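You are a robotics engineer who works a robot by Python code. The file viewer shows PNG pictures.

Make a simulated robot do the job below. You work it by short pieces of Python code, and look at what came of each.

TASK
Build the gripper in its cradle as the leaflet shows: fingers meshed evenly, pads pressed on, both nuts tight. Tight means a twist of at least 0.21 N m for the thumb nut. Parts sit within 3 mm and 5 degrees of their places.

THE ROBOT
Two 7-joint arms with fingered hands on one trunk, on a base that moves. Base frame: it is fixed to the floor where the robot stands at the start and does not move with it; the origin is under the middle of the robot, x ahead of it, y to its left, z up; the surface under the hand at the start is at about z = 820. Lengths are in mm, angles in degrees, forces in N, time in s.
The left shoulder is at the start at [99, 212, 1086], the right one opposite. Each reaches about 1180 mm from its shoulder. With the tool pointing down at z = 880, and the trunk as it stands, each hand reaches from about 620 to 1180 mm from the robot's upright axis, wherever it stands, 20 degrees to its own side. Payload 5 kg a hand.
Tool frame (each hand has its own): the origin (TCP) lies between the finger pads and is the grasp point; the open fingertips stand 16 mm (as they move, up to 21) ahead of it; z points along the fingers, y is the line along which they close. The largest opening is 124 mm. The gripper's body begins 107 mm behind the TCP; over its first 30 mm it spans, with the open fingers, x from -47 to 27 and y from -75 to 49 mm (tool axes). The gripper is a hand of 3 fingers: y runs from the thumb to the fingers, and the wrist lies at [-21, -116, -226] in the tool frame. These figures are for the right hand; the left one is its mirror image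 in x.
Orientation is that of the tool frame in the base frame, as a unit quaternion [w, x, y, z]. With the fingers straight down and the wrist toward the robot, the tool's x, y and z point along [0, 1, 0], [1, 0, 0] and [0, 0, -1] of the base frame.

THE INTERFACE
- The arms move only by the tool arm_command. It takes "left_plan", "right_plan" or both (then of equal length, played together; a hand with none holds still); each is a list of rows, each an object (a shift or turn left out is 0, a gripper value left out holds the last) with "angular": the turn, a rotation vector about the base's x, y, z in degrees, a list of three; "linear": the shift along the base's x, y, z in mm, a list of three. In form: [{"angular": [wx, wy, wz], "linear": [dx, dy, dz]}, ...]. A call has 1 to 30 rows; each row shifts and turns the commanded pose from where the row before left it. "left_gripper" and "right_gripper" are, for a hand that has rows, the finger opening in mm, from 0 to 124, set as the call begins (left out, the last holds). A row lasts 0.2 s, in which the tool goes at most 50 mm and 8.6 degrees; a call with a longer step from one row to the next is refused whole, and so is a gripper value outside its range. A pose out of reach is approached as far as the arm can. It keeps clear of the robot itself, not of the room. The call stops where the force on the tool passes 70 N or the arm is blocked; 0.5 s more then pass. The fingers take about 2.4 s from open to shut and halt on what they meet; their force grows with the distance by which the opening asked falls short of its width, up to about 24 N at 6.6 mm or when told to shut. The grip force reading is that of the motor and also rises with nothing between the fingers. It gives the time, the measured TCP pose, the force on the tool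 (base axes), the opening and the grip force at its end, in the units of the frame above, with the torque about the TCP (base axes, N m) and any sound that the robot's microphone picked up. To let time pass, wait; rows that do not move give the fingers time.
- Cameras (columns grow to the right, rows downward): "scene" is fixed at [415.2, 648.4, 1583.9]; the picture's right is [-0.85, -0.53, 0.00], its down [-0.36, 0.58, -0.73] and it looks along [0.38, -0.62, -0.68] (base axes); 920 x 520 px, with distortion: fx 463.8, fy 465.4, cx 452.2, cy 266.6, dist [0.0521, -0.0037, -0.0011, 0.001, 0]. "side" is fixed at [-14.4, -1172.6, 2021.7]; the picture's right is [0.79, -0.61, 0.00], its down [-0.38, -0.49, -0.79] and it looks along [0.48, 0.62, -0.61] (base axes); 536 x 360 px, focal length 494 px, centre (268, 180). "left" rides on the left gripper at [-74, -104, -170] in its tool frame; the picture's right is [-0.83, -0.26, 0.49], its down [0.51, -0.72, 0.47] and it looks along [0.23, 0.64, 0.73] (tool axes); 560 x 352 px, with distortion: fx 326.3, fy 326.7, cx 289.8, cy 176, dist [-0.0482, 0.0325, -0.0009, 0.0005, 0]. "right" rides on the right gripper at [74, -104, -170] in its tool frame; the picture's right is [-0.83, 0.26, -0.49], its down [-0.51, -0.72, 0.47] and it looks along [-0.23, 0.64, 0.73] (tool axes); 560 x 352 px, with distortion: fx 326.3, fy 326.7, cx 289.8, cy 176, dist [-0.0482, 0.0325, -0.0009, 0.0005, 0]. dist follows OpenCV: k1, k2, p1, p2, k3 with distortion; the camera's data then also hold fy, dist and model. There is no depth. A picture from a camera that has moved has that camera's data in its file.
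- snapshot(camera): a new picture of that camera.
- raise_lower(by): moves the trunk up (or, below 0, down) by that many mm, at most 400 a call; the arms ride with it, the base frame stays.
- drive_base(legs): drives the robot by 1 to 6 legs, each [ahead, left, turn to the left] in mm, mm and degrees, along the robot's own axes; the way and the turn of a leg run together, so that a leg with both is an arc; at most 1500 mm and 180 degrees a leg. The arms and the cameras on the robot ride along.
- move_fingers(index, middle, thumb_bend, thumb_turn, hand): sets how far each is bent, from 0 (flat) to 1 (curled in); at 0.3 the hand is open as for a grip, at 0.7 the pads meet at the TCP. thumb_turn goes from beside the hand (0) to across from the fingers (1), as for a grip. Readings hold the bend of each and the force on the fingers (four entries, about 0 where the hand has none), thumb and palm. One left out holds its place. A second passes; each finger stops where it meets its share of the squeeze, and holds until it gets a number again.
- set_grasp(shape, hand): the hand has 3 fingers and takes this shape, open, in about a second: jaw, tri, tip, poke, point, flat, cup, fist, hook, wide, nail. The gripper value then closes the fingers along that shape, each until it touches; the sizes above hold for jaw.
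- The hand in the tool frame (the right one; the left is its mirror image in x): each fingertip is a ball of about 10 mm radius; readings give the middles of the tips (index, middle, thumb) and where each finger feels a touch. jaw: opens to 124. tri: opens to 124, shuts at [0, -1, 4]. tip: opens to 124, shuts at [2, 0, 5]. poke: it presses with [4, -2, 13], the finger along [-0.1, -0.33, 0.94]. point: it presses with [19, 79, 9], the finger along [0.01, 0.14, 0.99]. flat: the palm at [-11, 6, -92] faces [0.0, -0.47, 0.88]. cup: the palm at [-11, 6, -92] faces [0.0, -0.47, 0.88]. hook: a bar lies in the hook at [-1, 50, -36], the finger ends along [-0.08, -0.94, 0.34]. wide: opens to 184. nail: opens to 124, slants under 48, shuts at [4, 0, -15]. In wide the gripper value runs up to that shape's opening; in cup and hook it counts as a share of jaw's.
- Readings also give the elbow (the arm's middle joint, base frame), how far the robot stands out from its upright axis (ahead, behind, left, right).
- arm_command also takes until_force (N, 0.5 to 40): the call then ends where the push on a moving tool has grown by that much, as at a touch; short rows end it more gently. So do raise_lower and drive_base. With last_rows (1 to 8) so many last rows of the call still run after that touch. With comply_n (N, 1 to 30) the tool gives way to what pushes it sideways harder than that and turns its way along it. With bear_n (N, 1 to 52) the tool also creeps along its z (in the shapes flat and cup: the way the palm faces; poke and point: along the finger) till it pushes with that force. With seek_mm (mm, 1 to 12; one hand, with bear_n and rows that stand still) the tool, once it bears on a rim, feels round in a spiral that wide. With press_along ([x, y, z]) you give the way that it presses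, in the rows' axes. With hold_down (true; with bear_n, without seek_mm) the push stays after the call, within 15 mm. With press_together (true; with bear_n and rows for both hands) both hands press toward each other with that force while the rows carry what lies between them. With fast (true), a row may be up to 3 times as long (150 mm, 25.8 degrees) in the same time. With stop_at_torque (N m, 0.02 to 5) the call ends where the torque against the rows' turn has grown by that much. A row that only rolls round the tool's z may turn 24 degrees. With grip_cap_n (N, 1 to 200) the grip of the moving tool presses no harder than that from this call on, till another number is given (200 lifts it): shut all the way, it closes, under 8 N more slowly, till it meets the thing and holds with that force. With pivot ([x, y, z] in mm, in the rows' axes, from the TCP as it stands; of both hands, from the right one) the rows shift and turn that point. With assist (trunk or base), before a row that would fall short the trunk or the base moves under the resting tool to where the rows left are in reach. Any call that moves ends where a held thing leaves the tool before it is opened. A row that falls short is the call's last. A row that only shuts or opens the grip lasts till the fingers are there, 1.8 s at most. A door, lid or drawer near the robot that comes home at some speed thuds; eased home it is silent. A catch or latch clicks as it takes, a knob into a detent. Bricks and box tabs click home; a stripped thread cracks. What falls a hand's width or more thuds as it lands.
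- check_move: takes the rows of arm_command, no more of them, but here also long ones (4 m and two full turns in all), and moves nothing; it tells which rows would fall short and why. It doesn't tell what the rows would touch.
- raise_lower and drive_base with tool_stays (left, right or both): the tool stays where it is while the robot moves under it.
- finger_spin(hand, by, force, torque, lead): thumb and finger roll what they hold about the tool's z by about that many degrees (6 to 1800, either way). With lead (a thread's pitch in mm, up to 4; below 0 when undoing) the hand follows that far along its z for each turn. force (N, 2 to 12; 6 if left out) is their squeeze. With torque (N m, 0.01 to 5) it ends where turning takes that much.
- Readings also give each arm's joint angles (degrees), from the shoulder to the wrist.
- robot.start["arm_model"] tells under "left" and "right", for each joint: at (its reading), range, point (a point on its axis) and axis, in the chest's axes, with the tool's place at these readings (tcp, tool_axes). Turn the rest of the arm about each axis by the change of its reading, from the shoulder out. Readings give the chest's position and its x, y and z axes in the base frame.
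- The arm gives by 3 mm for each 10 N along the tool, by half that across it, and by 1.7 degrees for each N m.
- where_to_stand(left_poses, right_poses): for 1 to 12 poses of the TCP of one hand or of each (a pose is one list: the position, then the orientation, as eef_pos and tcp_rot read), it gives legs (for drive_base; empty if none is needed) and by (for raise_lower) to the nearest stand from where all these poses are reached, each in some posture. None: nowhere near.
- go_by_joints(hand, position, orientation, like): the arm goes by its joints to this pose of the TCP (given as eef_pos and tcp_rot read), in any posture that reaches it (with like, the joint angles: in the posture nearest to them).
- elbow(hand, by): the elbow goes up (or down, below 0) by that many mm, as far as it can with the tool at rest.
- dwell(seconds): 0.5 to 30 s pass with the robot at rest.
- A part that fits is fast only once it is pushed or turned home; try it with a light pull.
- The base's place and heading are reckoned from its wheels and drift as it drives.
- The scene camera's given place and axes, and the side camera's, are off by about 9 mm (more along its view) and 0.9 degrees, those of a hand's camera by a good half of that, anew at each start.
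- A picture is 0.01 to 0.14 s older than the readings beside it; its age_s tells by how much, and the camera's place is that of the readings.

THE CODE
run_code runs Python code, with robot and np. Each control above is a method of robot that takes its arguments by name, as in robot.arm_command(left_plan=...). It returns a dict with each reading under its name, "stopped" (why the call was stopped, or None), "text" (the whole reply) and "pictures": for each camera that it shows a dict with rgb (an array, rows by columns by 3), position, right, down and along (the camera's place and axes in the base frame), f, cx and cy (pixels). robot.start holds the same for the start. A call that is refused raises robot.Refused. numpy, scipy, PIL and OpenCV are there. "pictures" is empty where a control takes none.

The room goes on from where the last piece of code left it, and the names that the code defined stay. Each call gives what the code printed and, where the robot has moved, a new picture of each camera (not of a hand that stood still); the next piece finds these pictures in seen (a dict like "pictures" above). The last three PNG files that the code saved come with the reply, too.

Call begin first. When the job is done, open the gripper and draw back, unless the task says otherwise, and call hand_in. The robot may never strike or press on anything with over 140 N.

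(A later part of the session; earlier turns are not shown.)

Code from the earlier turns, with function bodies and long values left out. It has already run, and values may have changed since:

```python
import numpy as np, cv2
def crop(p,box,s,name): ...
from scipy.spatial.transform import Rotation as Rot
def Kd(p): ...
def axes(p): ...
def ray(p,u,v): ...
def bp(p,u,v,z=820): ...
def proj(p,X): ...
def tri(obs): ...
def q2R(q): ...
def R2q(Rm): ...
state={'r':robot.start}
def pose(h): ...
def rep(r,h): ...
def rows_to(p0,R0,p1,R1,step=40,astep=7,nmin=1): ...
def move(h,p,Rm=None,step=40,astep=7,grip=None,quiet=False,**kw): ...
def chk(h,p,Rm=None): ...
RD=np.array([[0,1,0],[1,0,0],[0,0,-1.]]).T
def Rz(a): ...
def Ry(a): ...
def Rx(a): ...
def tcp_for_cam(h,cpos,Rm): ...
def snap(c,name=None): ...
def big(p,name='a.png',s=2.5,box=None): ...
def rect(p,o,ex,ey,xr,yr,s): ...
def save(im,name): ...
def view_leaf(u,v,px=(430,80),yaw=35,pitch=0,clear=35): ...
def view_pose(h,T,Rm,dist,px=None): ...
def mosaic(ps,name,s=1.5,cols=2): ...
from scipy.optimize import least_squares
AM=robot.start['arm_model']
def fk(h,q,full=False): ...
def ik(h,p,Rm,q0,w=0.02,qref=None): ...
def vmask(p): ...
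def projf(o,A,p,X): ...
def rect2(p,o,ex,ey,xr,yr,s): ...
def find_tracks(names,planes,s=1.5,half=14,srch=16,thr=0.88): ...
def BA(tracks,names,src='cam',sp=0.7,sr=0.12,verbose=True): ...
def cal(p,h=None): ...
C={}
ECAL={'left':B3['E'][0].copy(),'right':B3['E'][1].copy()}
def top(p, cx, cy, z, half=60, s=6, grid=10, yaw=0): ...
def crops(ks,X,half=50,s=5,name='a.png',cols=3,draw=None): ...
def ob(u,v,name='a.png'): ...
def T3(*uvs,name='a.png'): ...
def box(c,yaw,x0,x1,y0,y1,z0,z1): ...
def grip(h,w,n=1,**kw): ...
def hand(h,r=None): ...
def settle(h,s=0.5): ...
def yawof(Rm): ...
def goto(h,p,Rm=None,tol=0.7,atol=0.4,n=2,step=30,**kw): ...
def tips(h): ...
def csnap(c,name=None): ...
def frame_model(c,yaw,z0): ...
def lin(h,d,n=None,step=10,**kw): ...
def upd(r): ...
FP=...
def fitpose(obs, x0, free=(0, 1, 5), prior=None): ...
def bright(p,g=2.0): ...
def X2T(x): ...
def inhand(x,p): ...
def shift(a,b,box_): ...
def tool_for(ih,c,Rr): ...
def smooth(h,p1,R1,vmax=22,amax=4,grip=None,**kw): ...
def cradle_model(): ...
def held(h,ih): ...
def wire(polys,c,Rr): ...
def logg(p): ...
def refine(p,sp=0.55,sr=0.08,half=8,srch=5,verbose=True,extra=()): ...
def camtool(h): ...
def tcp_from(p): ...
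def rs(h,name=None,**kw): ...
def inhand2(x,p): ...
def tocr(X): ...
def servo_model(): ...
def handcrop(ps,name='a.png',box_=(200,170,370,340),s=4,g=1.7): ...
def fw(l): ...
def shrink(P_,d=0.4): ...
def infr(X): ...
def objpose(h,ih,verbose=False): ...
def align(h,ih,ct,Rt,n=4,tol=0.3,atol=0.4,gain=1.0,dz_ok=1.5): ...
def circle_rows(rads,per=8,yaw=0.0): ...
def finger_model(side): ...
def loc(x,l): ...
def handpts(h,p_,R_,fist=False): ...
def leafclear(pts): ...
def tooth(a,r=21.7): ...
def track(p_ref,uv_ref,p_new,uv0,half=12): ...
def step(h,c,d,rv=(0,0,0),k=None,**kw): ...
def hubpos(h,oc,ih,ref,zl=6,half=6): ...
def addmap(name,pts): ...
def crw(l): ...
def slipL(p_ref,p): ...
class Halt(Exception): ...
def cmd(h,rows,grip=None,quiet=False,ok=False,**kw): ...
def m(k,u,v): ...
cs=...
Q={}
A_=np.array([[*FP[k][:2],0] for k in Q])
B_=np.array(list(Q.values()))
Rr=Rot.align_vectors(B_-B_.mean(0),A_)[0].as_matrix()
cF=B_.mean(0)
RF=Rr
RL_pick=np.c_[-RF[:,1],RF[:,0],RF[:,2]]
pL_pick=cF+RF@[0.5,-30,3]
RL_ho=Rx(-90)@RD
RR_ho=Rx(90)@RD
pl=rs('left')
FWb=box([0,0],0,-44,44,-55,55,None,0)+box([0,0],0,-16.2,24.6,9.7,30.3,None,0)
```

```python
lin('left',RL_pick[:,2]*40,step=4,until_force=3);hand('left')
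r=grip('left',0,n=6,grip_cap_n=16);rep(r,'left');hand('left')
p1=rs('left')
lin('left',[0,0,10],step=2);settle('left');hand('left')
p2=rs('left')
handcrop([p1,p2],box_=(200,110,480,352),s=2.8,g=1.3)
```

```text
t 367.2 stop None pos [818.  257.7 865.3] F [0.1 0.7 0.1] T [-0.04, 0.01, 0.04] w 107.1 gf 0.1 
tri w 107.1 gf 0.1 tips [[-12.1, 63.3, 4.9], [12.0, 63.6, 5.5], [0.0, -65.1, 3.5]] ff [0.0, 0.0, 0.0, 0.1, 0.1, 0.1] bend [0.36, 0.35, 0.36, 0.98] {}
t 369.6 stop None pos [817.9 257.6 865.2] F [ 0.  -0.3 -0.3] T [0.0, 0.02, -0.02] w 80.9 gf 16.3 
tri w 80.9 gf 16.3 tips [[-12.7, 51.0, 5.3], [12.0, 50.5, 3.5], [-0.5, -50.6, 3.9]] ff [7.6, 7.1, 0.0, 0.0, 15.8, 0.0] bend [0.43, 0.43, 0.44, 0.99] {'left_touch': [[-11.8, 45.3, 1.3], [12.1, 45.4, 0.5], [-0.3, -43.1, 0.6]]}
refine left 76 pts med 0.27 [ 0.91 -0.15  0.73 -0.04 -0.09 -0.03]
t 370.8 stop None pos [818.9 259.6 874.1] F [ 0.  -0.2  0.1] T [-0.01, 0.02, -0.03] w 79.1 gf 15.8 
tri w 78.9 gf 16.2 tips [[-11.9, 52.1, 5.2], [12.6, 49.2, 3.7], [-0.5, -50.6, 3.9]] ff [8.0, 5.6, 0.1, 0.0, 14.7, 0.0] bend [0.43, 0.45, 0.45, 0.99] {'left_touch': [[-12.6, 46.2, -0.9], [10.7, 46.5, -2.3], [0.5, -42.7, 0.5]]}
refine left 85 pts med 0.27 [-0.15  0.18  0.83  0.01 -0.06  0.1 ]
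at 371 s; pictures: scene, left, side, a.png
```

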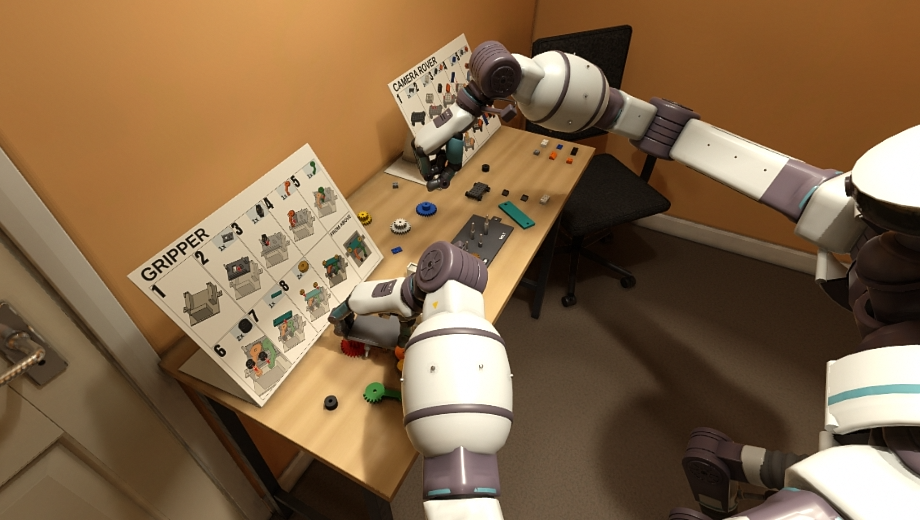

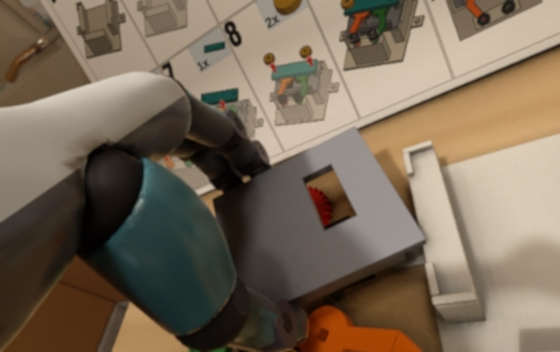

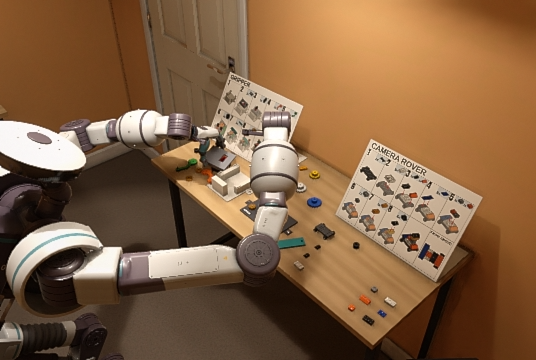

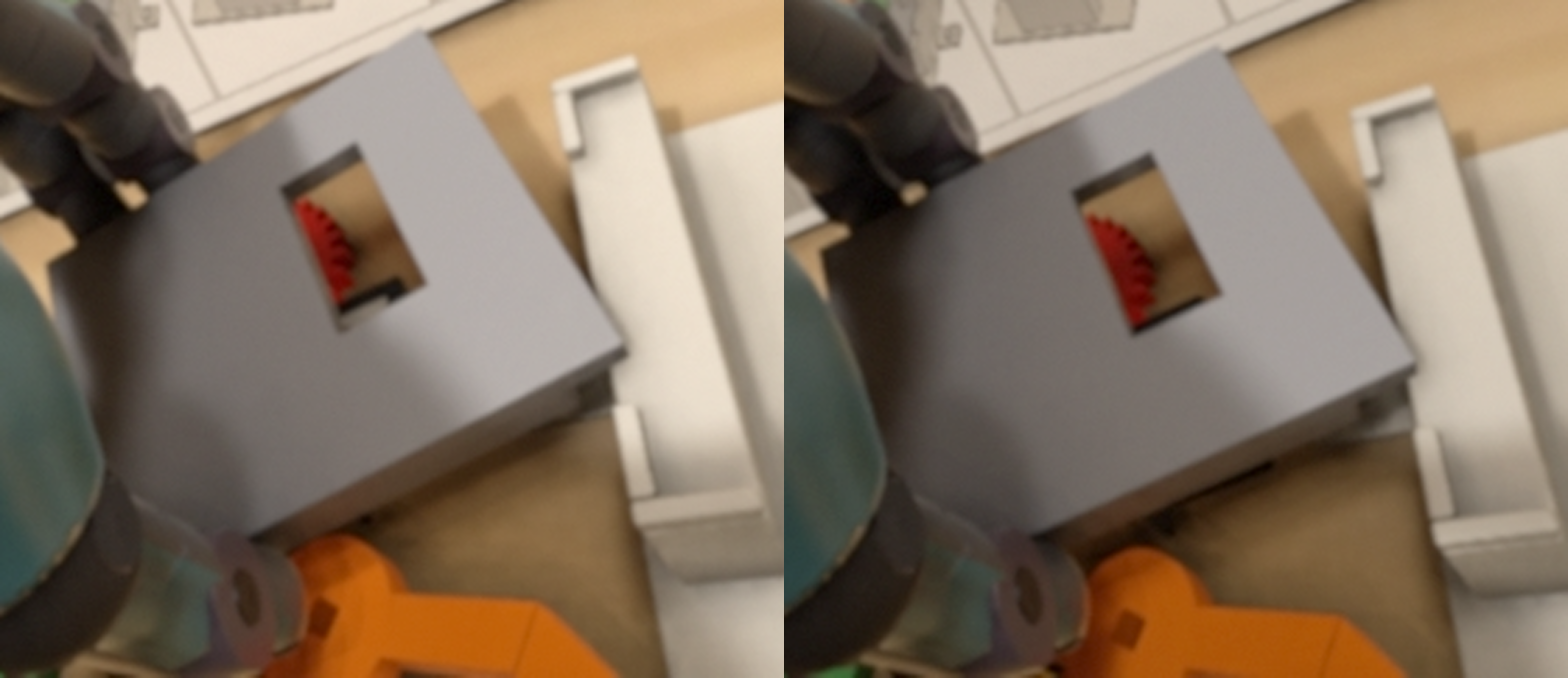

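```python
def hc(p,u,v,box_=(200,110,480,352),s=2.8,i=0): 
    W=int(round((box_[2]-box_[0])*s));return (p,box_[0]+(u-i*W+0.5)/s-0.5,box_[1]+(v+0.5)/s-0.5)
def fitR(obs,c0_,R0_):
    def f(v):
        Rr=Rot.from_rotvec(v[3:],degrees=True).as_matrix()@R0_
        return np.concatenate([proj(p,c0_+v[:3]+Rr@np.array(l,float))[0]-[u,v_] for l,(p,u,v_) in obs])
    s=least_squares(f,np.zeros(6));Rr=Rot.from_rotvec(s.x[3:],degrees=True).as_matrix()@R0_
    with np.printoptions(precision=2): print('fit',c0_+s.x[:3],'drot',s.x[3:],'rms',np.sqrt((s.fun**2).mean()).round(2))
    return c0_+s.x[:3],Rr
z0=lambda k:(*FP[k][:2],0)
for p_,i,pts in((p1,0,dict(BL=(422,28),FL=(628,348),BR=(47,266),wBL=(358,143),wBR=(278,190),wFL=(428,285),wFR=(340,334))),(p2,1,dict(BL=(1222,46),FL=(1418,366),BR=(820,252),wBL=(1153,152),wBR=(1071,192),wFL=(1223,293),wFR=(1134,337)))):
    c,Rr=fitR([(z0(k),hc(p_,*uv,i=i)) for k,uv in pts.items()],cF,RF)
    print('studs',c+Rr@FP['studL'],c+Rr@FP['studR'],'FL',c+Rr@FP['FL'])
```

```text
fit [826.64 229.54 873.56] drot [-0.05  1.32  0.2 ] rms 0.71
studs [855.9 190.8 825.2] [821.2 278.2 825.7] FL [806.9 162.6 862.2]
fit [827.99 229.32 881.86] drot [6.71 3.26 0.74] rms 0.75
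studs [855.8 196.9 828.3] [820.6 283.2 840.2] FL [808.3 164.  863.4]
at 371 s; pictures: none, as the robot has not moved
```

```python
lin('left',[0,0,8],step=2);settle('left');hand('left');print(state['r']['left_force'],state['r']['left_ft_torque'])
p3=rs('left')
handcrop([p2,p3],box_=(200,110,480,352),s=2.8,g=1.3)
```

```text
t 372.6 stop None pos [819.6 260.5 882. ] F [-0.8 -0.1 -0.2] T [0.0, 0.02, 0.0] w 80.1 gf 15.5 
tri w 80.1 gf 16.0 tips [[-13.7, 51.5, 4.5], [12.7, 46.8, 4.8], [-0.1, -48.7, 3.7]] ff [8.6, 4.3, 0.0, 0.1, 13.8, 0.0] bend [0.42, 0.46, 0.44, 0.99] {'left_touch': [[-12.4, 47.4, 0.6], [12.1, 45.6, -4.6], [-0.3, -42.2, 1.9]]}
[-0.9, -0.1, -0.1] [0.02, 0.0, -0.01]
refine left 91 pts med 0.24 [-0.16 -0.65  1.4  -0.05 -0.1   0.04]
at 373 s; pictures: scene, left, side, a.png
```

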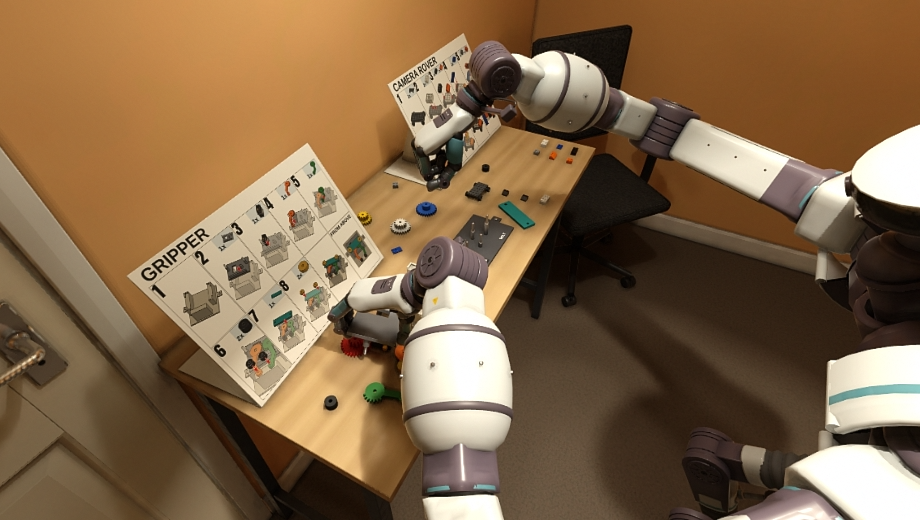

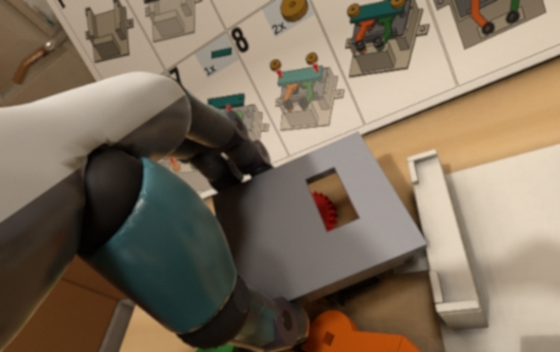

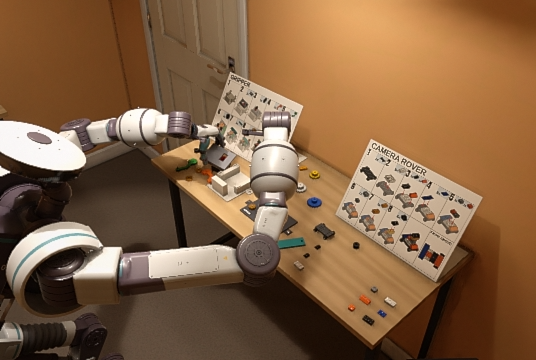

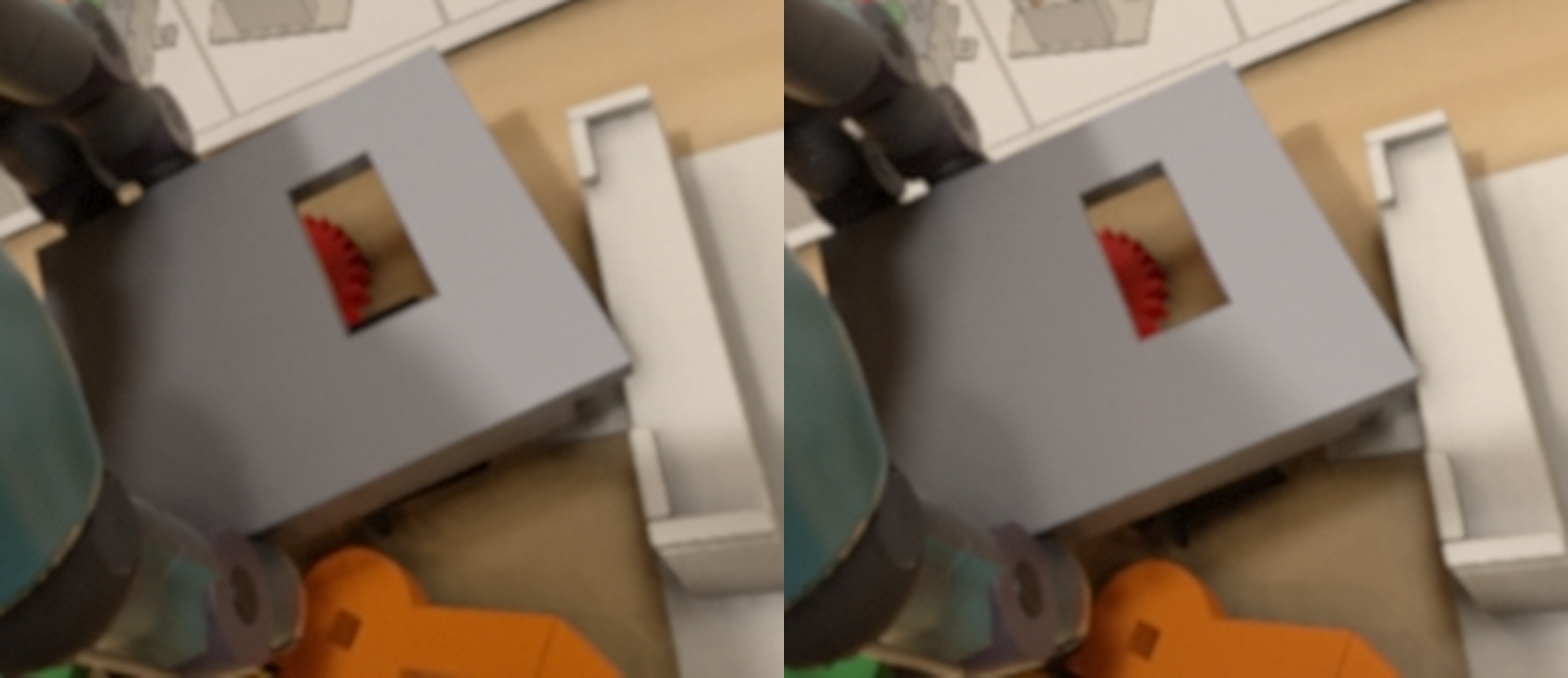

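```python
import inspect
print(pose('left'),pose('right'))
print(RL_pick,pL_pick)
```

```text
(array([819.5, 260.5, 882. ]), array([[-0.4,  0.9,  0.1],
       [ 0.9,  0.4,  0.1],
       [ 0. ,  0.1, -1. ]])) (array([879.5, -60. , 998.8]), array([[-0.7,  0.7,  0. ],
       [ 0.7,  0.7,  0. ],
       [-0. ,  0. , -1. ]]))
[[-0.4  0.9  0.1]
 [ 0.9  0.4  0. ]
 [-0.   0.1 -1. ]] [819.8 259.9 864.3]
at 373 s; pictures: none, as the robot has not moved
```

```python
from PIL import Image
a=rs('left','L0'); b=rs('right','R0'); s=csnap('scene','S0')
Image.fromarray(cv2.resize(s['rgb'],None,fx=1.6,fy=1.6,interpolation=cv2.INTER_CUBIC)).save('s.png')
mosaic([cv2.resize(a['rgb'],None,fx=2,fy=2,interpolation=cv2.INTER_CUBIC),cv2.resize(b['rgb'],None,fx=2,fy=2,interpolation=cv2.INTER_CUBIC)],'a.png',1,1)
print(state['r']['text'])
```

```text
refine left 91 pts med 0.25 [-0.17 -0.63  1.42 -0.05 -0.1   0.04]
refine right 148 pts med 0.17 [-0.26 -0.11 -0.29 -0.05 -0.05 -0.03]
taken
at 373 s; pictures: s.png, a.png
```

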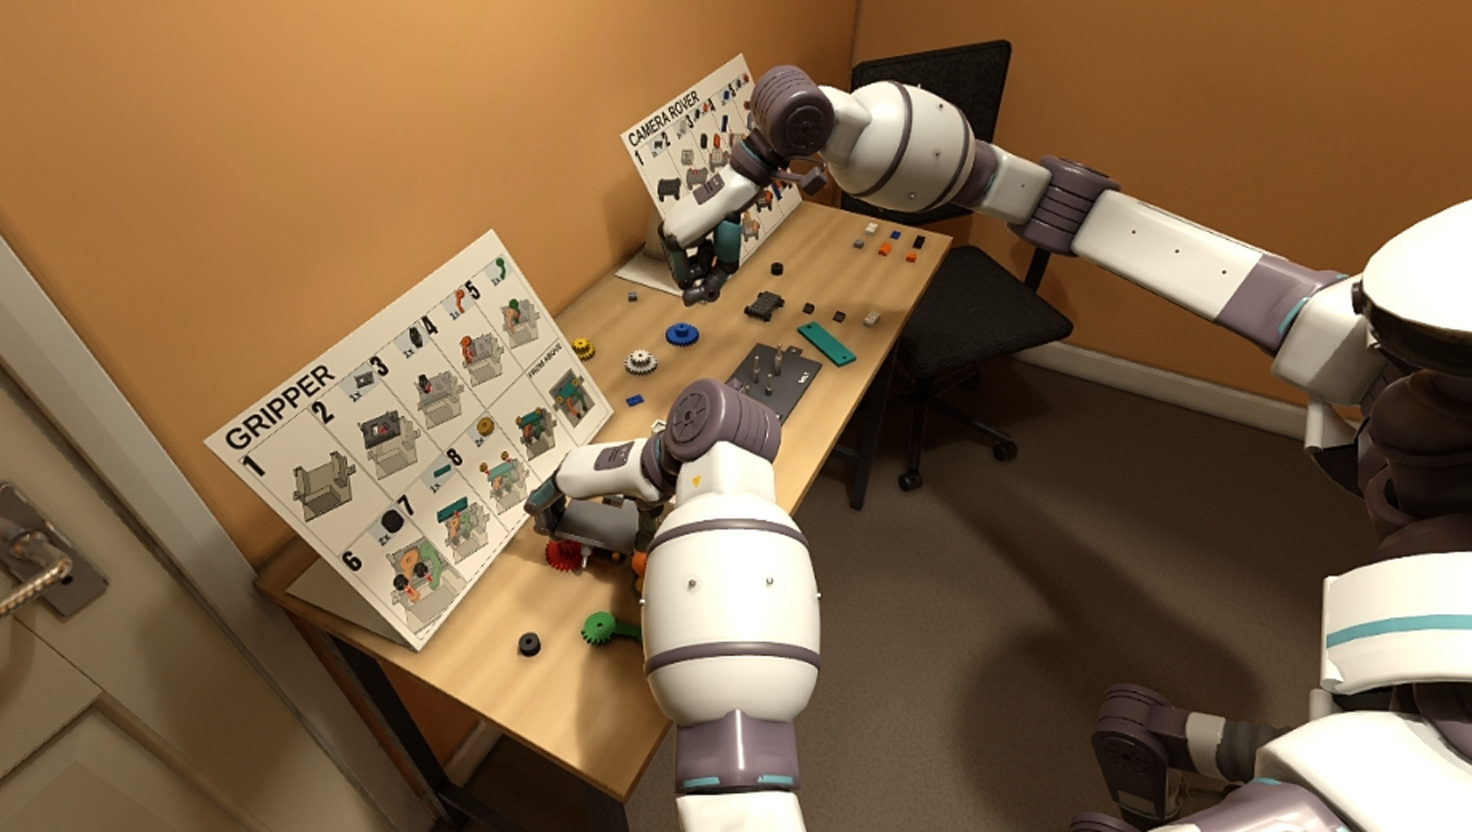

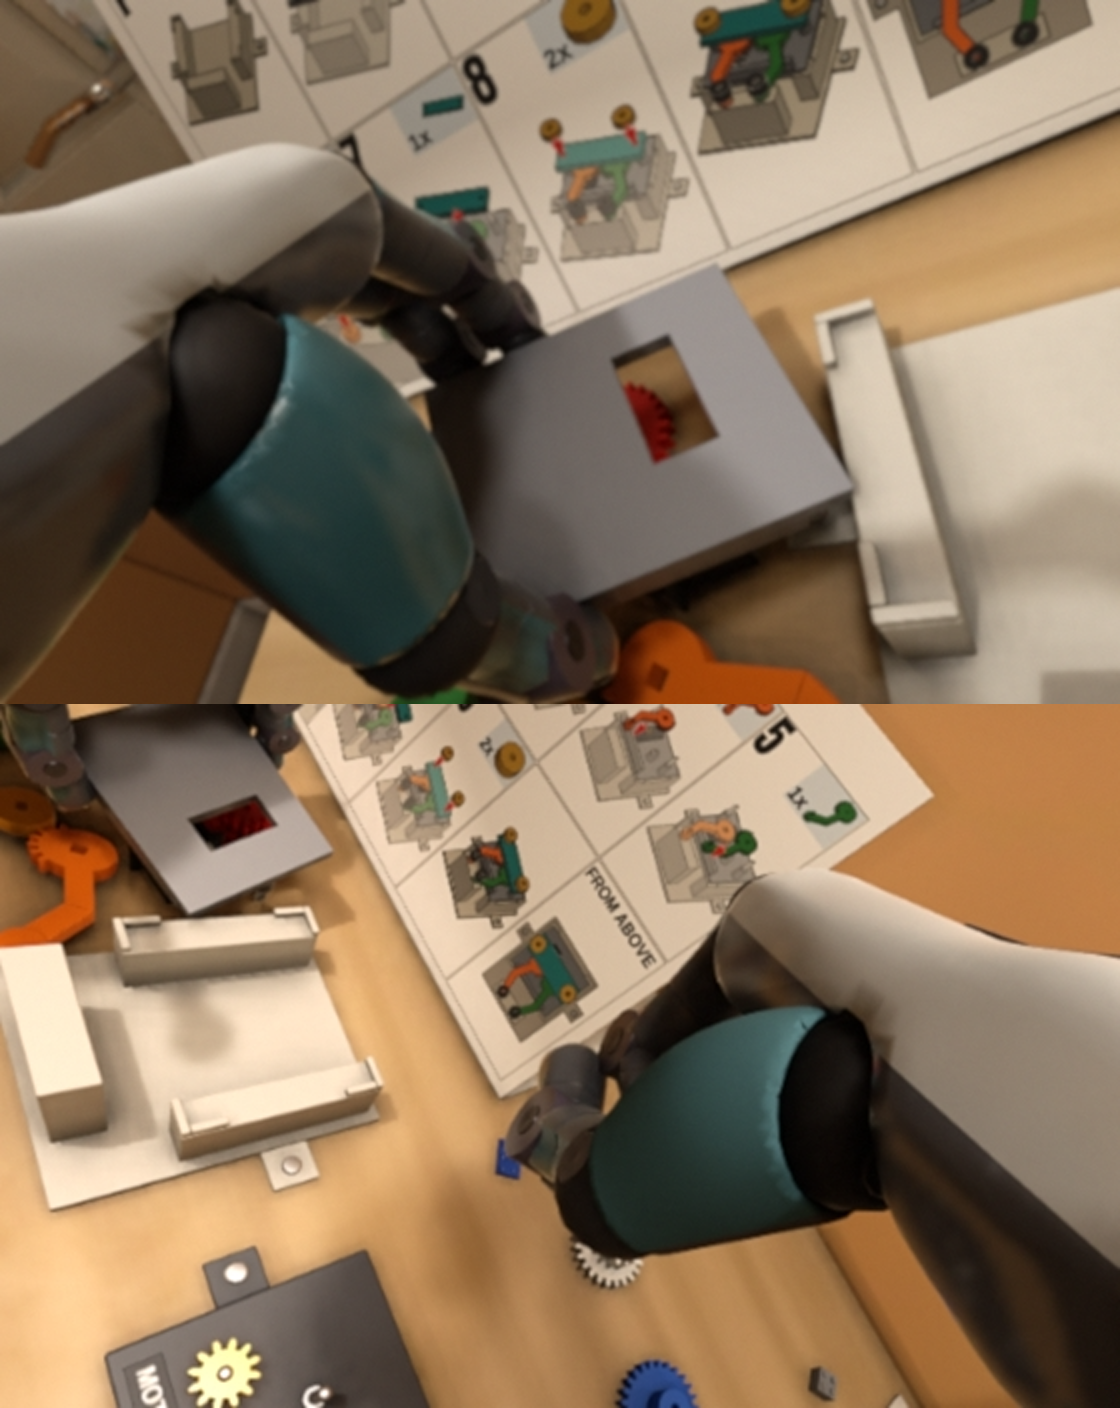

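```python
import time
r=settle('left');print(r['text'])
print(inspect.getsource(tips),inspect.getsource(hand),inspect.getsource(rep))
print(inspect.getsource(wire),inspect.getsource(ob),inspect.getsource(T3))
print(FP)
```

```text
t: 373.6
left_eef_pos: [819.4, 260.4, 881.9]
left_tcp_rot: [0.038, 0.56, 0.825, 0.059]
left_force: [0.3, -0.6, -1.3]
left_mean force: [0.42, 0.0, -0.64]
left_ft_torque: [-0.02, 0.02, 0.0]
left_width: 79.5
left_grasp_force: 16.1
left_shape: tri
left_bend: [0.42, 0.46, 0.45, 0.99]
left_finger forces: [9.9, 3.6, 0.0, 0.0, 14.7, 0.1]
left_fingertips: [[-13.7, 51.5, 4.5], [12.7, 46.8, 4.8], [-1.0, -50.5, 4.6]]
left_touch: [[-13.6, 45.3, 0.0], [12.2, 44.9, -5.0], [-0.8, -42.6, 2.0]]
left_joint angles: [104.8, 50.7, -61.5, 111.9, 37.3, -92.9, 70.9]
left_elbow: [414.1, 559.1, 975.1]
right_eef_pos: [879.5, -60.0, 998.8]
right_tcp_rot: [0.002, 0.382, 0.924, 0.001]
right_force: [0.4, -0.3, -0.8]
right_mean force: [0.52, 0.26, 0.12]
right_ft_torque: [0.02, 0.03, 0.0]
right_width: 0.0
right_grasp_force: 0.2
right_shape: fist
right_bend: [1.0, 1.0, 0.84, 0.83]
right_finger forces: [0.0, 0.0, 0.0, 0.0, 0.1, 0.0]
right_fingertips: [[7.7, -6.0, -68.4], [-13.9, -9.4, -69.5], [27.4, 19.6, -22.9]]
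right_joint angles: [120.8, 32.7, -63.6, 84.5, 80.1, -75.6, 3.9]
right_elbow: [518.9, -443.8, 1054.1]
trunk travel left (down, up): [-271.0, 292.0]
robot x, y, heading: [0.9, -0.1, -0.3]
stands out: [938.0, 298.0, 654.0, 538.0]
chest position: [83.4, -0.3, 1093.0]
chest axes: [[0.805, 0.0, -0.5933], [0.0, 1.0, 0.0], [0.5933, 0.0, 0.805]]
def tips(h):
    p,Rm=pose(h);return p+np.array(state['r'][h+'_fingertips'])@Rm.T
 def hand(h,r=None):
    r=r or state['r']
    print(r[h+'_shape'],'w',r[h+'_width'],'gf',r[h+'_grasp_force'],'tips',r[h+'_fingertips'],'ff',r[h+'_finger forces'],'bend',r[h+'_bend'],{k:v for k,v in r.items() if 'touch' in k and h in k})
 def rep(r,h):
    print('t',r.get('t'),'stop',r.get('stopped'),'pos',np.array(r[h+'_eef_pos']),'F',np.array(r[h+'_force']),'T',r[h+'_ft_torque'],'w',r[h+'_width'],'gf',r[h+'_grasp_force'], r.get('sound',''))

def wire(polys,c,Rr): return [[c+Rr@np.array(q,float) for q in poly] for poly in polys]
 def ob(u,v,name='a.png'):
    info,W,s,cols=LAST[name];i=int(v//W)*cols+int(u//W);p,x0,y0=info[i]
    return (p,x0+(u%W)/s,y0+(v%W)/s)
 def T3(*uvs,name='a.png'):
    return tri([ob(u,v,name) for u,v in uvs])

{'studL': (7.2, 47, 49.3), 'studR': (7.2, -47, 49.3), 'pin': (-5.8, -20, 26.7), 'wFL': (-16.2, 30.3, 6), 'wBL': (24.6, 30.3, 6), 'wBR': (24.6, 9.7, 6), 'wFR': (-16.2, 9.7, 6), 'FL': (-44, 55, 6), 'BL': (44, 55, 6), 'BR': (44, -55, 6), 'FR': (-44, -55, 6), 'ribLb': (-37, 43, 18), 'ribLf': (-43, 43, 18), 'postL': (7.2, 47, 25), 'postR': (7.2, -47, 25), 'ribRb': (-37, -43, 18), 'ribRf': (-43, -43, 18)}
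at 374 s; pictures: scene, side
```

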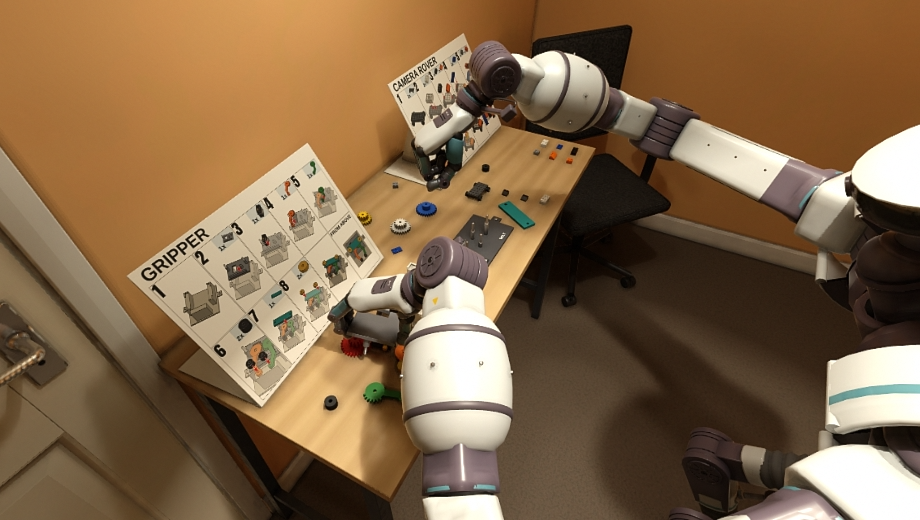

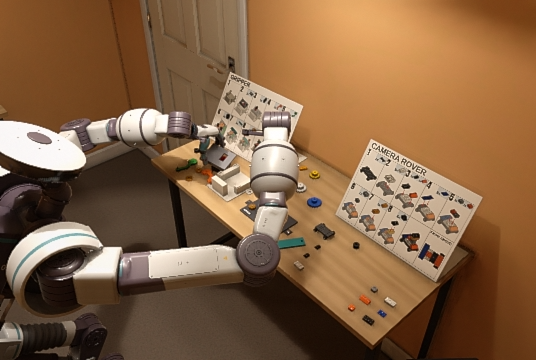

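```python
for i in range(6):
    r=lin('left',[0,0,-3],n=2,quiet=True,ok=True); r=settle('left')
    print(pose('left')[0],r['left_mean force'],r['left_touch'],r['left_finger forces'])
    if r['left_mean force'][2]>3: break
a=rs('left','L0'); b=rs('right','R0')
crops(['L0','R0'],cF,half=110,s=3,name='a.png',cols=2,draw=wire(FWb,cF,RF))
```

```text
[818.4 259.4 878. ] [0.35, 0.28, -0.31] [[-12.7, 47.1, -0.6], [12.5, 45.1, -5.0], [-1.5, -43.6, 1.1]] [9.7, 4.4, 0.1, 0.1, 14.9, 0.0]
[818.8 258.9 876.1] [-0.28, -0.43, -0.3] [[-12.2, 47.2, -2.8], [11.0, 46.1, -6.6], [-0.2, -41.7, 1.0]] [9.3, 4.2, 0.0, 0.0, 14.6, 0.0]
[820.  259.5 871.7] [-0.12, 0.37, -0.31] [[-12.1, 47.2, -4.3], [10.2, 47.4, -6.9], [0.1, -41.6, 1.0]] [8.9, 4.2, 0.1, 0.0, 14.4, 0.0]
[820.3 258.4 871.4] [0.27, -0.04, -0.65] [[-12.0, 47.3, -6.1], [11.1, 46.4, -9.3], [0.7, -41.9, 1.0]] [8.6, 3.4, 0.0, 0.0, 13.3, 0.0]
[817.9 258.3 866.7] [0.18, -0.11, -0.36] [[-13.3, 46.9, -6.7], [11.3, 48.4, -7.6], [-0.6, -41.1, 1.6]] [8.8, 3.7, 0.0, 0.1, 13.4, 0.1]
[817.8 258.5 864.5] [-0.12, -0.03, 0.14] [[-12.8, 48.2, -8.2], [11.7, 47.7, -7.8], [-0.3, -41.6, 1.2]] [8.6, 3.4, 0.0, 0.1, 13.1, 0.0]
refine left 77 pts med 0.28 [-0.75 -0.5   0.85 -0.02 -0.06  0.04]
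refine right 147 pts med 0.17 [-0.29 -0.16 -0.29 -0.04 -0.05 -0.03]
at 381 s; pictures: scene, left, side, a.png
```

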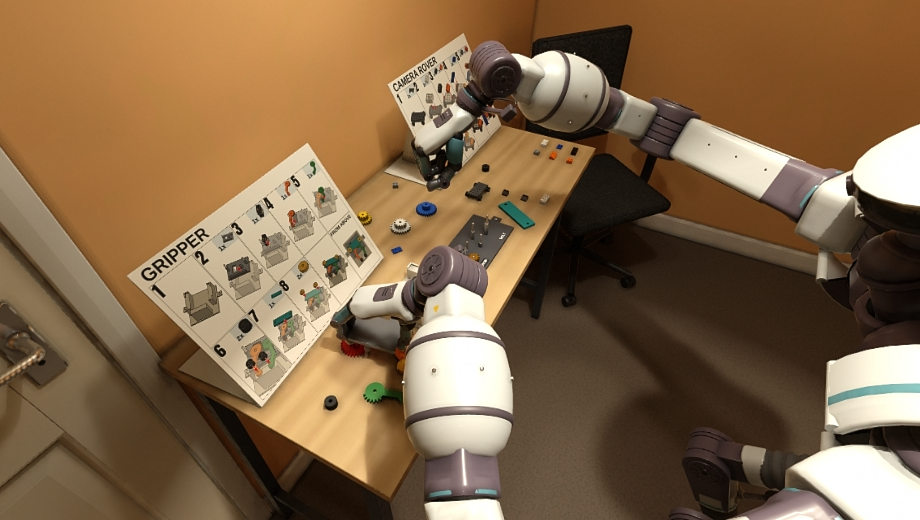

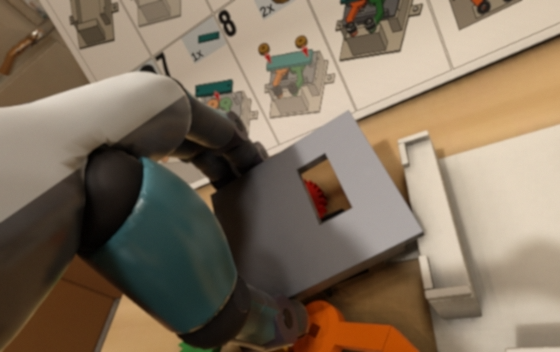

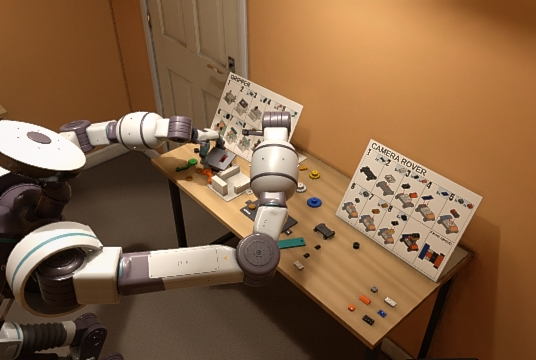

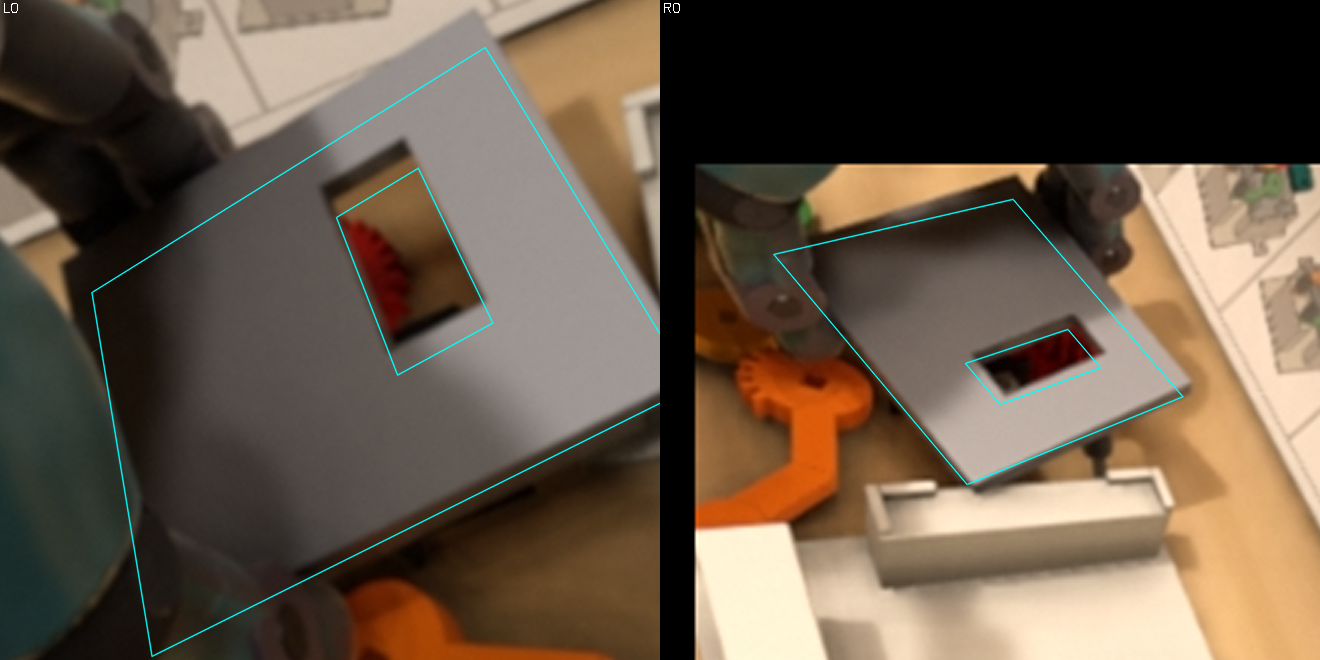

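```python
obs=[((44,55,0),ob(474,9)),((44,-55,0),ob(63,265)),((24.6,30.3,0),ob(405,139)),((24.6,9.7,0),ob(320,186)),((-16.2,9.7,0),ob(392,344)),((-16.2,30.3,0),ob(485,300)),
((44,-55,0),ob(1018,176)),((44,55,0),ob(1191,386)),((-44,55,0),ob(972,484)),((24.6,9.7,0),ob(1074,315)),((24.6,30.3,0),ob(1105,351)),((-16.2,30.3,0),ob(1006,393)),((-16.2,9.7,0),ob(972,354))]
c1,R1=fitR(obs,cF,RF)
for k in ['studL','studR','ribLf','ribRf','FL','BL']: print(k,c1+R1@np.array(FP[k]))
print(R1.round(3))
p,Rm=pose('left')
print('in tool',Rm.T@(c1-p),(Rm.T@R1).round(3))
```

```text
fit [831.02 229.97 875.28] drot [ 2.78 -3.18  0.35] rms 0.77
studL [864.1 193.7 827.5]
studR [829.1 280.9 829.6]
ribLf [811.2 176.3 847.9]
ribRf [779.2 256.1 849.8]
FL [812.5 163.7 859.1]
BL [892.6 195.3 877.3]
[[ 0.9  0.4  0.2]
 [ 0.4 -0.9  0.1]
 [ 0.2 -0.  -1. ]]
in tool [-31.4   3.2 -10.5] [[-0.  -1.   0. ]
 [ 1.   0.   0.1]
 [-0.1  0.   1. ]]
at 381 s; pictures: none, as the robot has not moved
```

```python
r=lin('left',[0,0,-4],n=3,quiet=True,ok=True); r=settle('left');print(pose('left')[0],r['left_mean force'],r['left_touch'],r['left_finger forces'])
for w in (78,82,86,90,95,104):
    r=grip('left',w,n=3,ok=True); print(w,r['left_width'],r['left_touch'],r['left_finger forces'],r.get('sound'))
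a=rs('left','L0'); b=rs('right','R0')
crops(['L0','R0'],cF,half=110,s=3,name='a.png',cols=2,draw=wire(FWb,cF,RF))
```

```text
[818.9 258.6 860.7] [0.34, 0.38, 0.18] [[-12.8, 48.5, -8.5], [12.2, 48.2, -8.9], [-0.5, -40.3, 0.9]] [8.4, 3.4, 0.0, 0.0, 12.6, 0.1]
78 79.5 [[-12.3, 47.6, -9.7], [11.7, 48.3, -8.1], [-0.9, -41.6, 1.3]] [0.9, 0.6, 0.0, 0.0, 1.4, 0.0] None
82 83.5 [[-13.6, 46.1, -8.3], [11.9, 47.2, -7.1], [-1.6, -40.4, 1.6]] [0.7, 0.3, 0.0, 0.1, 0.7, 0.0] None
86 83.7 [[-12.8, 45.8, -5.7], None, None] [0.5, 0.0, 0.1, 0.1, 0.2, 0.0] None
Traceback (most recent call last):
  File "code100", line 3, in <module>
    r=grip('left',w,n=3,ok=True); print(w,r['left_width'],r['left_touch'],r['left_finger forces'],r.get('sound'))
                                                          ~^^^^^^^^^^^^^^
KeyError: 'left_touch'
at 386 s; pictures: scene, left, side
```

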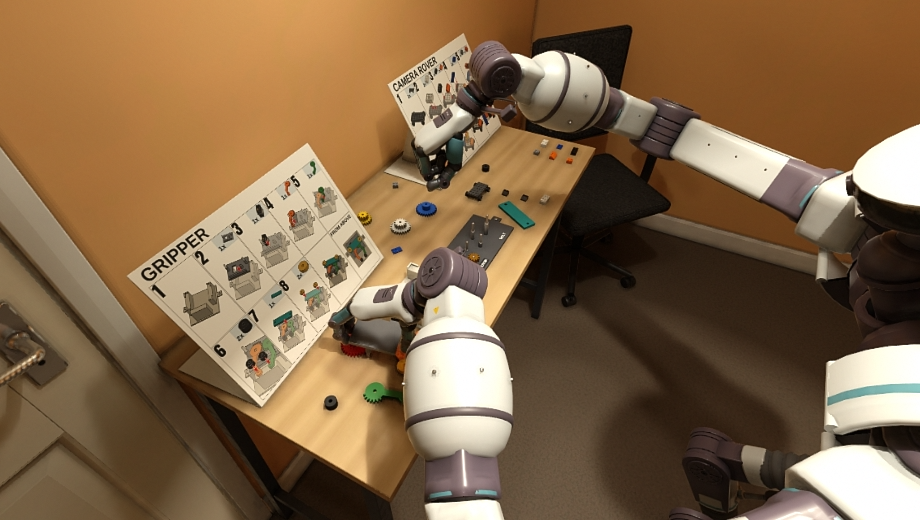

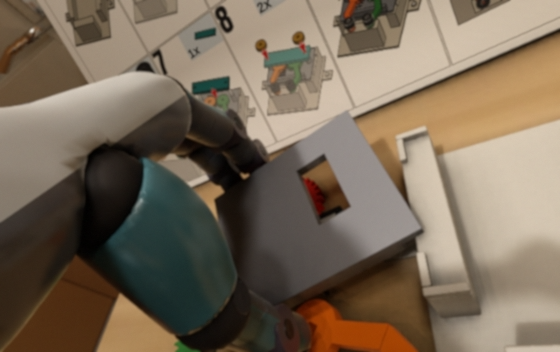

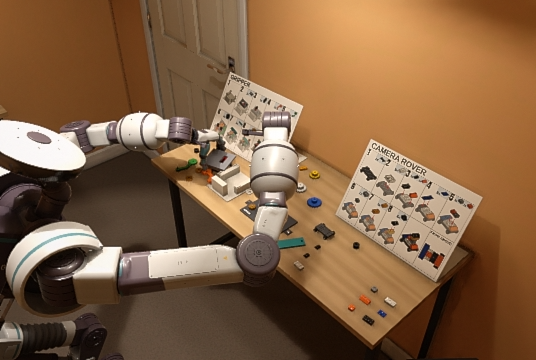

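```python
def tch(h): return state['r'].get(h+'_touch')
r=grip('left',104,n=3,ok=True); hand('left')
a=rs('left','L0'); b=rs('right','R0')
crops(['L0','R0'],cF,half=110,s=3,name='a.png',cols=2,draw=wire(FWb,cF,RF))
print(pose('left')[0], tips('left'))
```

```text
tri w 103.8 gf 0.2 tips [[-11.7, 62.1, 5.2], [12.7, 62.4, 5.1], [-0.1, -63.0, 3.8]] ff [0.0, 0.1, 0.0, 0.1, 0.1, 0.0] bend [0.36, 0.36, 0.37, 0.98] {}
refine left 76 pts med 0.29 [ 0.93 -0.18  0.85 -0.08 -0.11  0.04]
refine right 146 pts med 0.16 [-0.25 -0.15 -0.28 -0.04 -0.05 -0.03]
[819.1 258.3 859.9] [[881.2 270.4 863.4]
 [872.5 293.2 863.6]
 [761.6 235.4 847.3]]
at 388 s; pictures: scene, left, side, a.png
```

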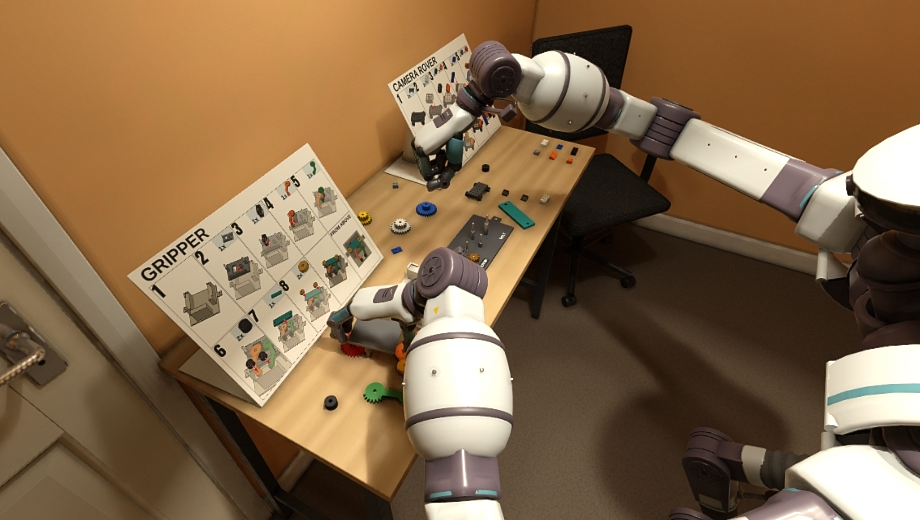

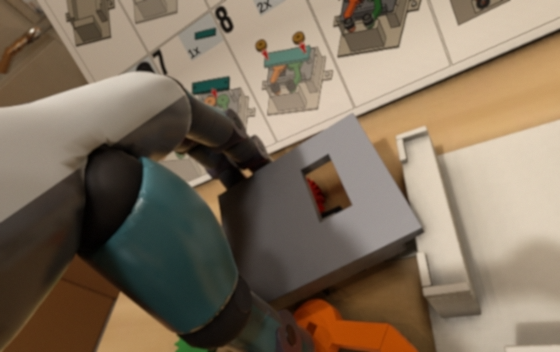

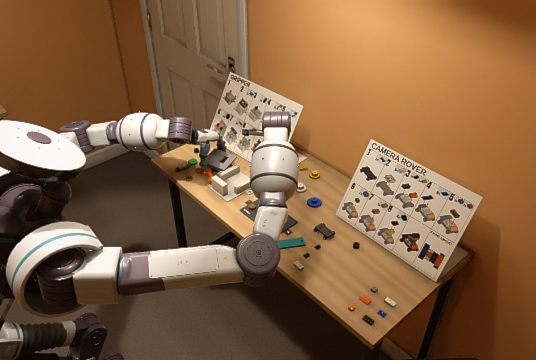

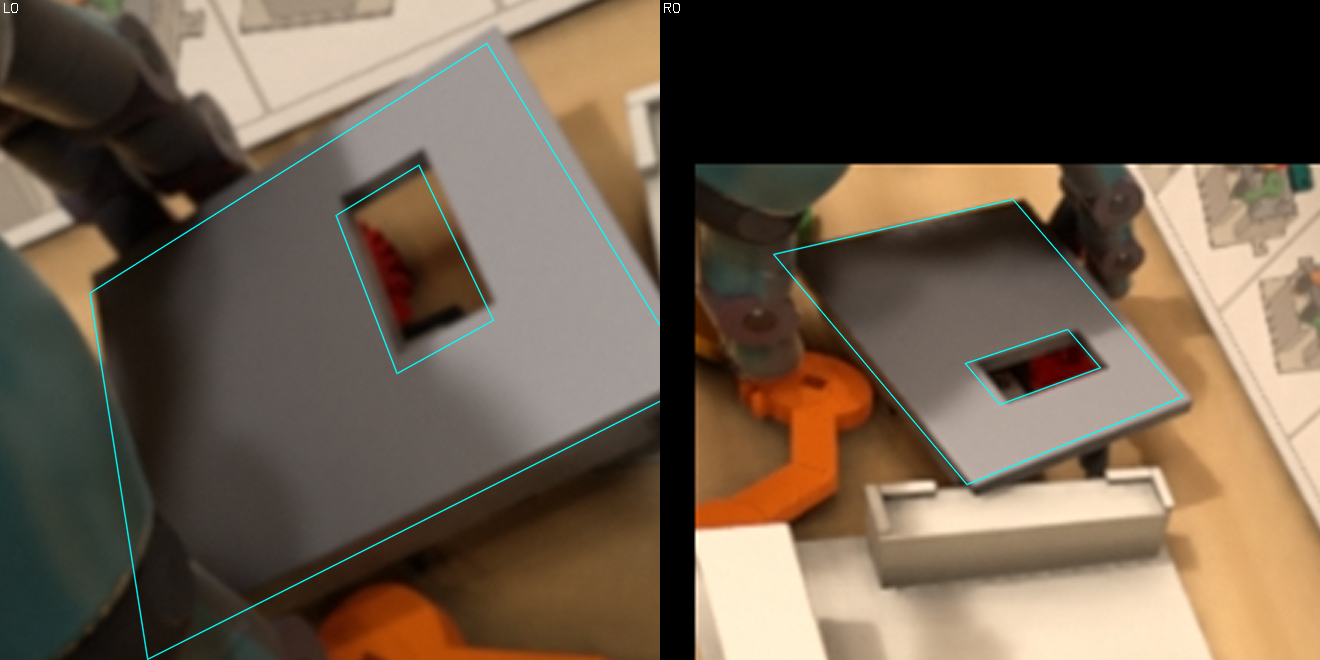

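```python
obs=[((44,55,0),ob(496,27)),((44,-55,0),ob(93,276)),((24.6,30.3,0),ob(424,150)),((24.6,9.7,0),ob(340,198)),((-16.2,9.7,0),ob(405,342)),((-16.2,30.3,0),ob(495,301)),
((44,-55,0),ob(1024,199)),((44,55,0),ob(1191,399)),((-44,55,0),ob(973,485)),((24.6,9.7,0),ob(1077,331)),((24.6,30.3,0),ob(1108,366)),((-16.2,30.3,0),ob(1008,402)),((-16.2,9.7,0),ob(975,364))]
c1,R1=fitR(obs,cF,RF)
for k in ['studL','studR','ribLf','ribRf','FL','BL']: print(k,c1+R1@np.array(FP[k]))
with np.printoptions(precision=3): print(R1)
cF,RF=c1,R1
p,Rm=pose('left')
with np.printoptions(precision=3): print('in tool',Rm.T@(c1-p),(Rm.T@R1))
```

```text
fit [832.66 229.54 869.98] drot [ 0.15  1.64 -0.17] rms 0.88
studL [861.3 190.8 821.3]
studR [827.3 278.4 822.3]
ribLf [810.2 174.9 846.8]
ribRf [779.  255.1 847.7]
FL [812.4 162.8 858.5]
BL [894.  194.4 868.4]
[[ 0.926  0.363  0.101]
 [ 0.359 -0.932  0.05 ]
 [ 0.112 -0.01  -0.994]]
in tool [-31.696   3.383  -9.814] [[-0.008 -1.     0.006]
 [ 1.    -0.008 -0.028]
 [ 0.028  0.006  1.   ]]
at 388 s; pictures: none, as the robot has not moved
```

```python
p0=cal(robot.start['pictures']['scene']) if 'scene' in ECAL else robot.start['pictures']['scene']
s=csnap('scene','S0')
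i1=top(p0,900,-100,821,half=(280,600),s=1.3,grid=100); i2=top(s,900,-100,821,half=(280,600),s=1.3,grid=100)
mosaic([i1,i2],'a.png',1,1)
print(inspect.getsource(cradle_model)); print(AM['left']['range'],AM['right']['range'])
```

```text
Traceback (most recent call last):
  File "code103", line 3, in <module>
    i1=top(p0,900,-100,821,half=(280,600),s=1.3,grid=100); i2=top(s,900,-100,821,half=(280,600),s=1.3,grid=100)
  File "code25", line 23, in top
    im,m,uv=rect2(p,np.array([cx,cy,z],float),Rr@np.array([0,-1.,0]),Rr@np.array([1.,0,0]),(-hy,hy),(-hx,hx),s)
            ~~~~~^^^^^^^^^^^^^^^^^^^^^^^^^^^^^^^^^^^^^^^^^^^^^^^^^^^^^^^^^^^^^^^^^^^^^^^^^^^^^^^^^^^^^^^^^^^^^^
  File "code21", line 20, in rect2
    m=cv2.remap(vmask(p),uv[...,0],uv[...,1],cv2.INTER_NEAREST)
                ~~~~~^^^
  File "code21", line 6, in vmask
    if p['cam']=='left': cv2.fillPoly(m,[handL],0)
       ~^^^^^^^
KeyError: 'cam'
at 388 s; pictures: none, as the robot has not moved
```

```python
p0=dict(s); p0['rgb']=robot.start['pictures']['scene']['rgb']
i1=top(p0,900,-100,821,half=(280,600),s=1.3,grid=100); i2=top(s,900,-100,821,half=(280,600),s=1.3,grid=100)
mosaic([i1,i2],'a.png',1,1)
print(AM['left']['range'],AM['right']['range'])
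```

```text
[[-66.0, 170.0], [-23.0, 147.0], [-147.0, 147.0], [2.0, 144.0], [-164.0, 164.0], [-115.0, 115.0], [-172.0, 172.0]] [[-66.0, 170.0], [-23.0, 147.0], [-147.0, 147.0], [2.0, 144.0], [-164.0, 164.0], [-115.0, 115.0], [-172.0, 172.0]]
at 388 s; pictures: a.png
```

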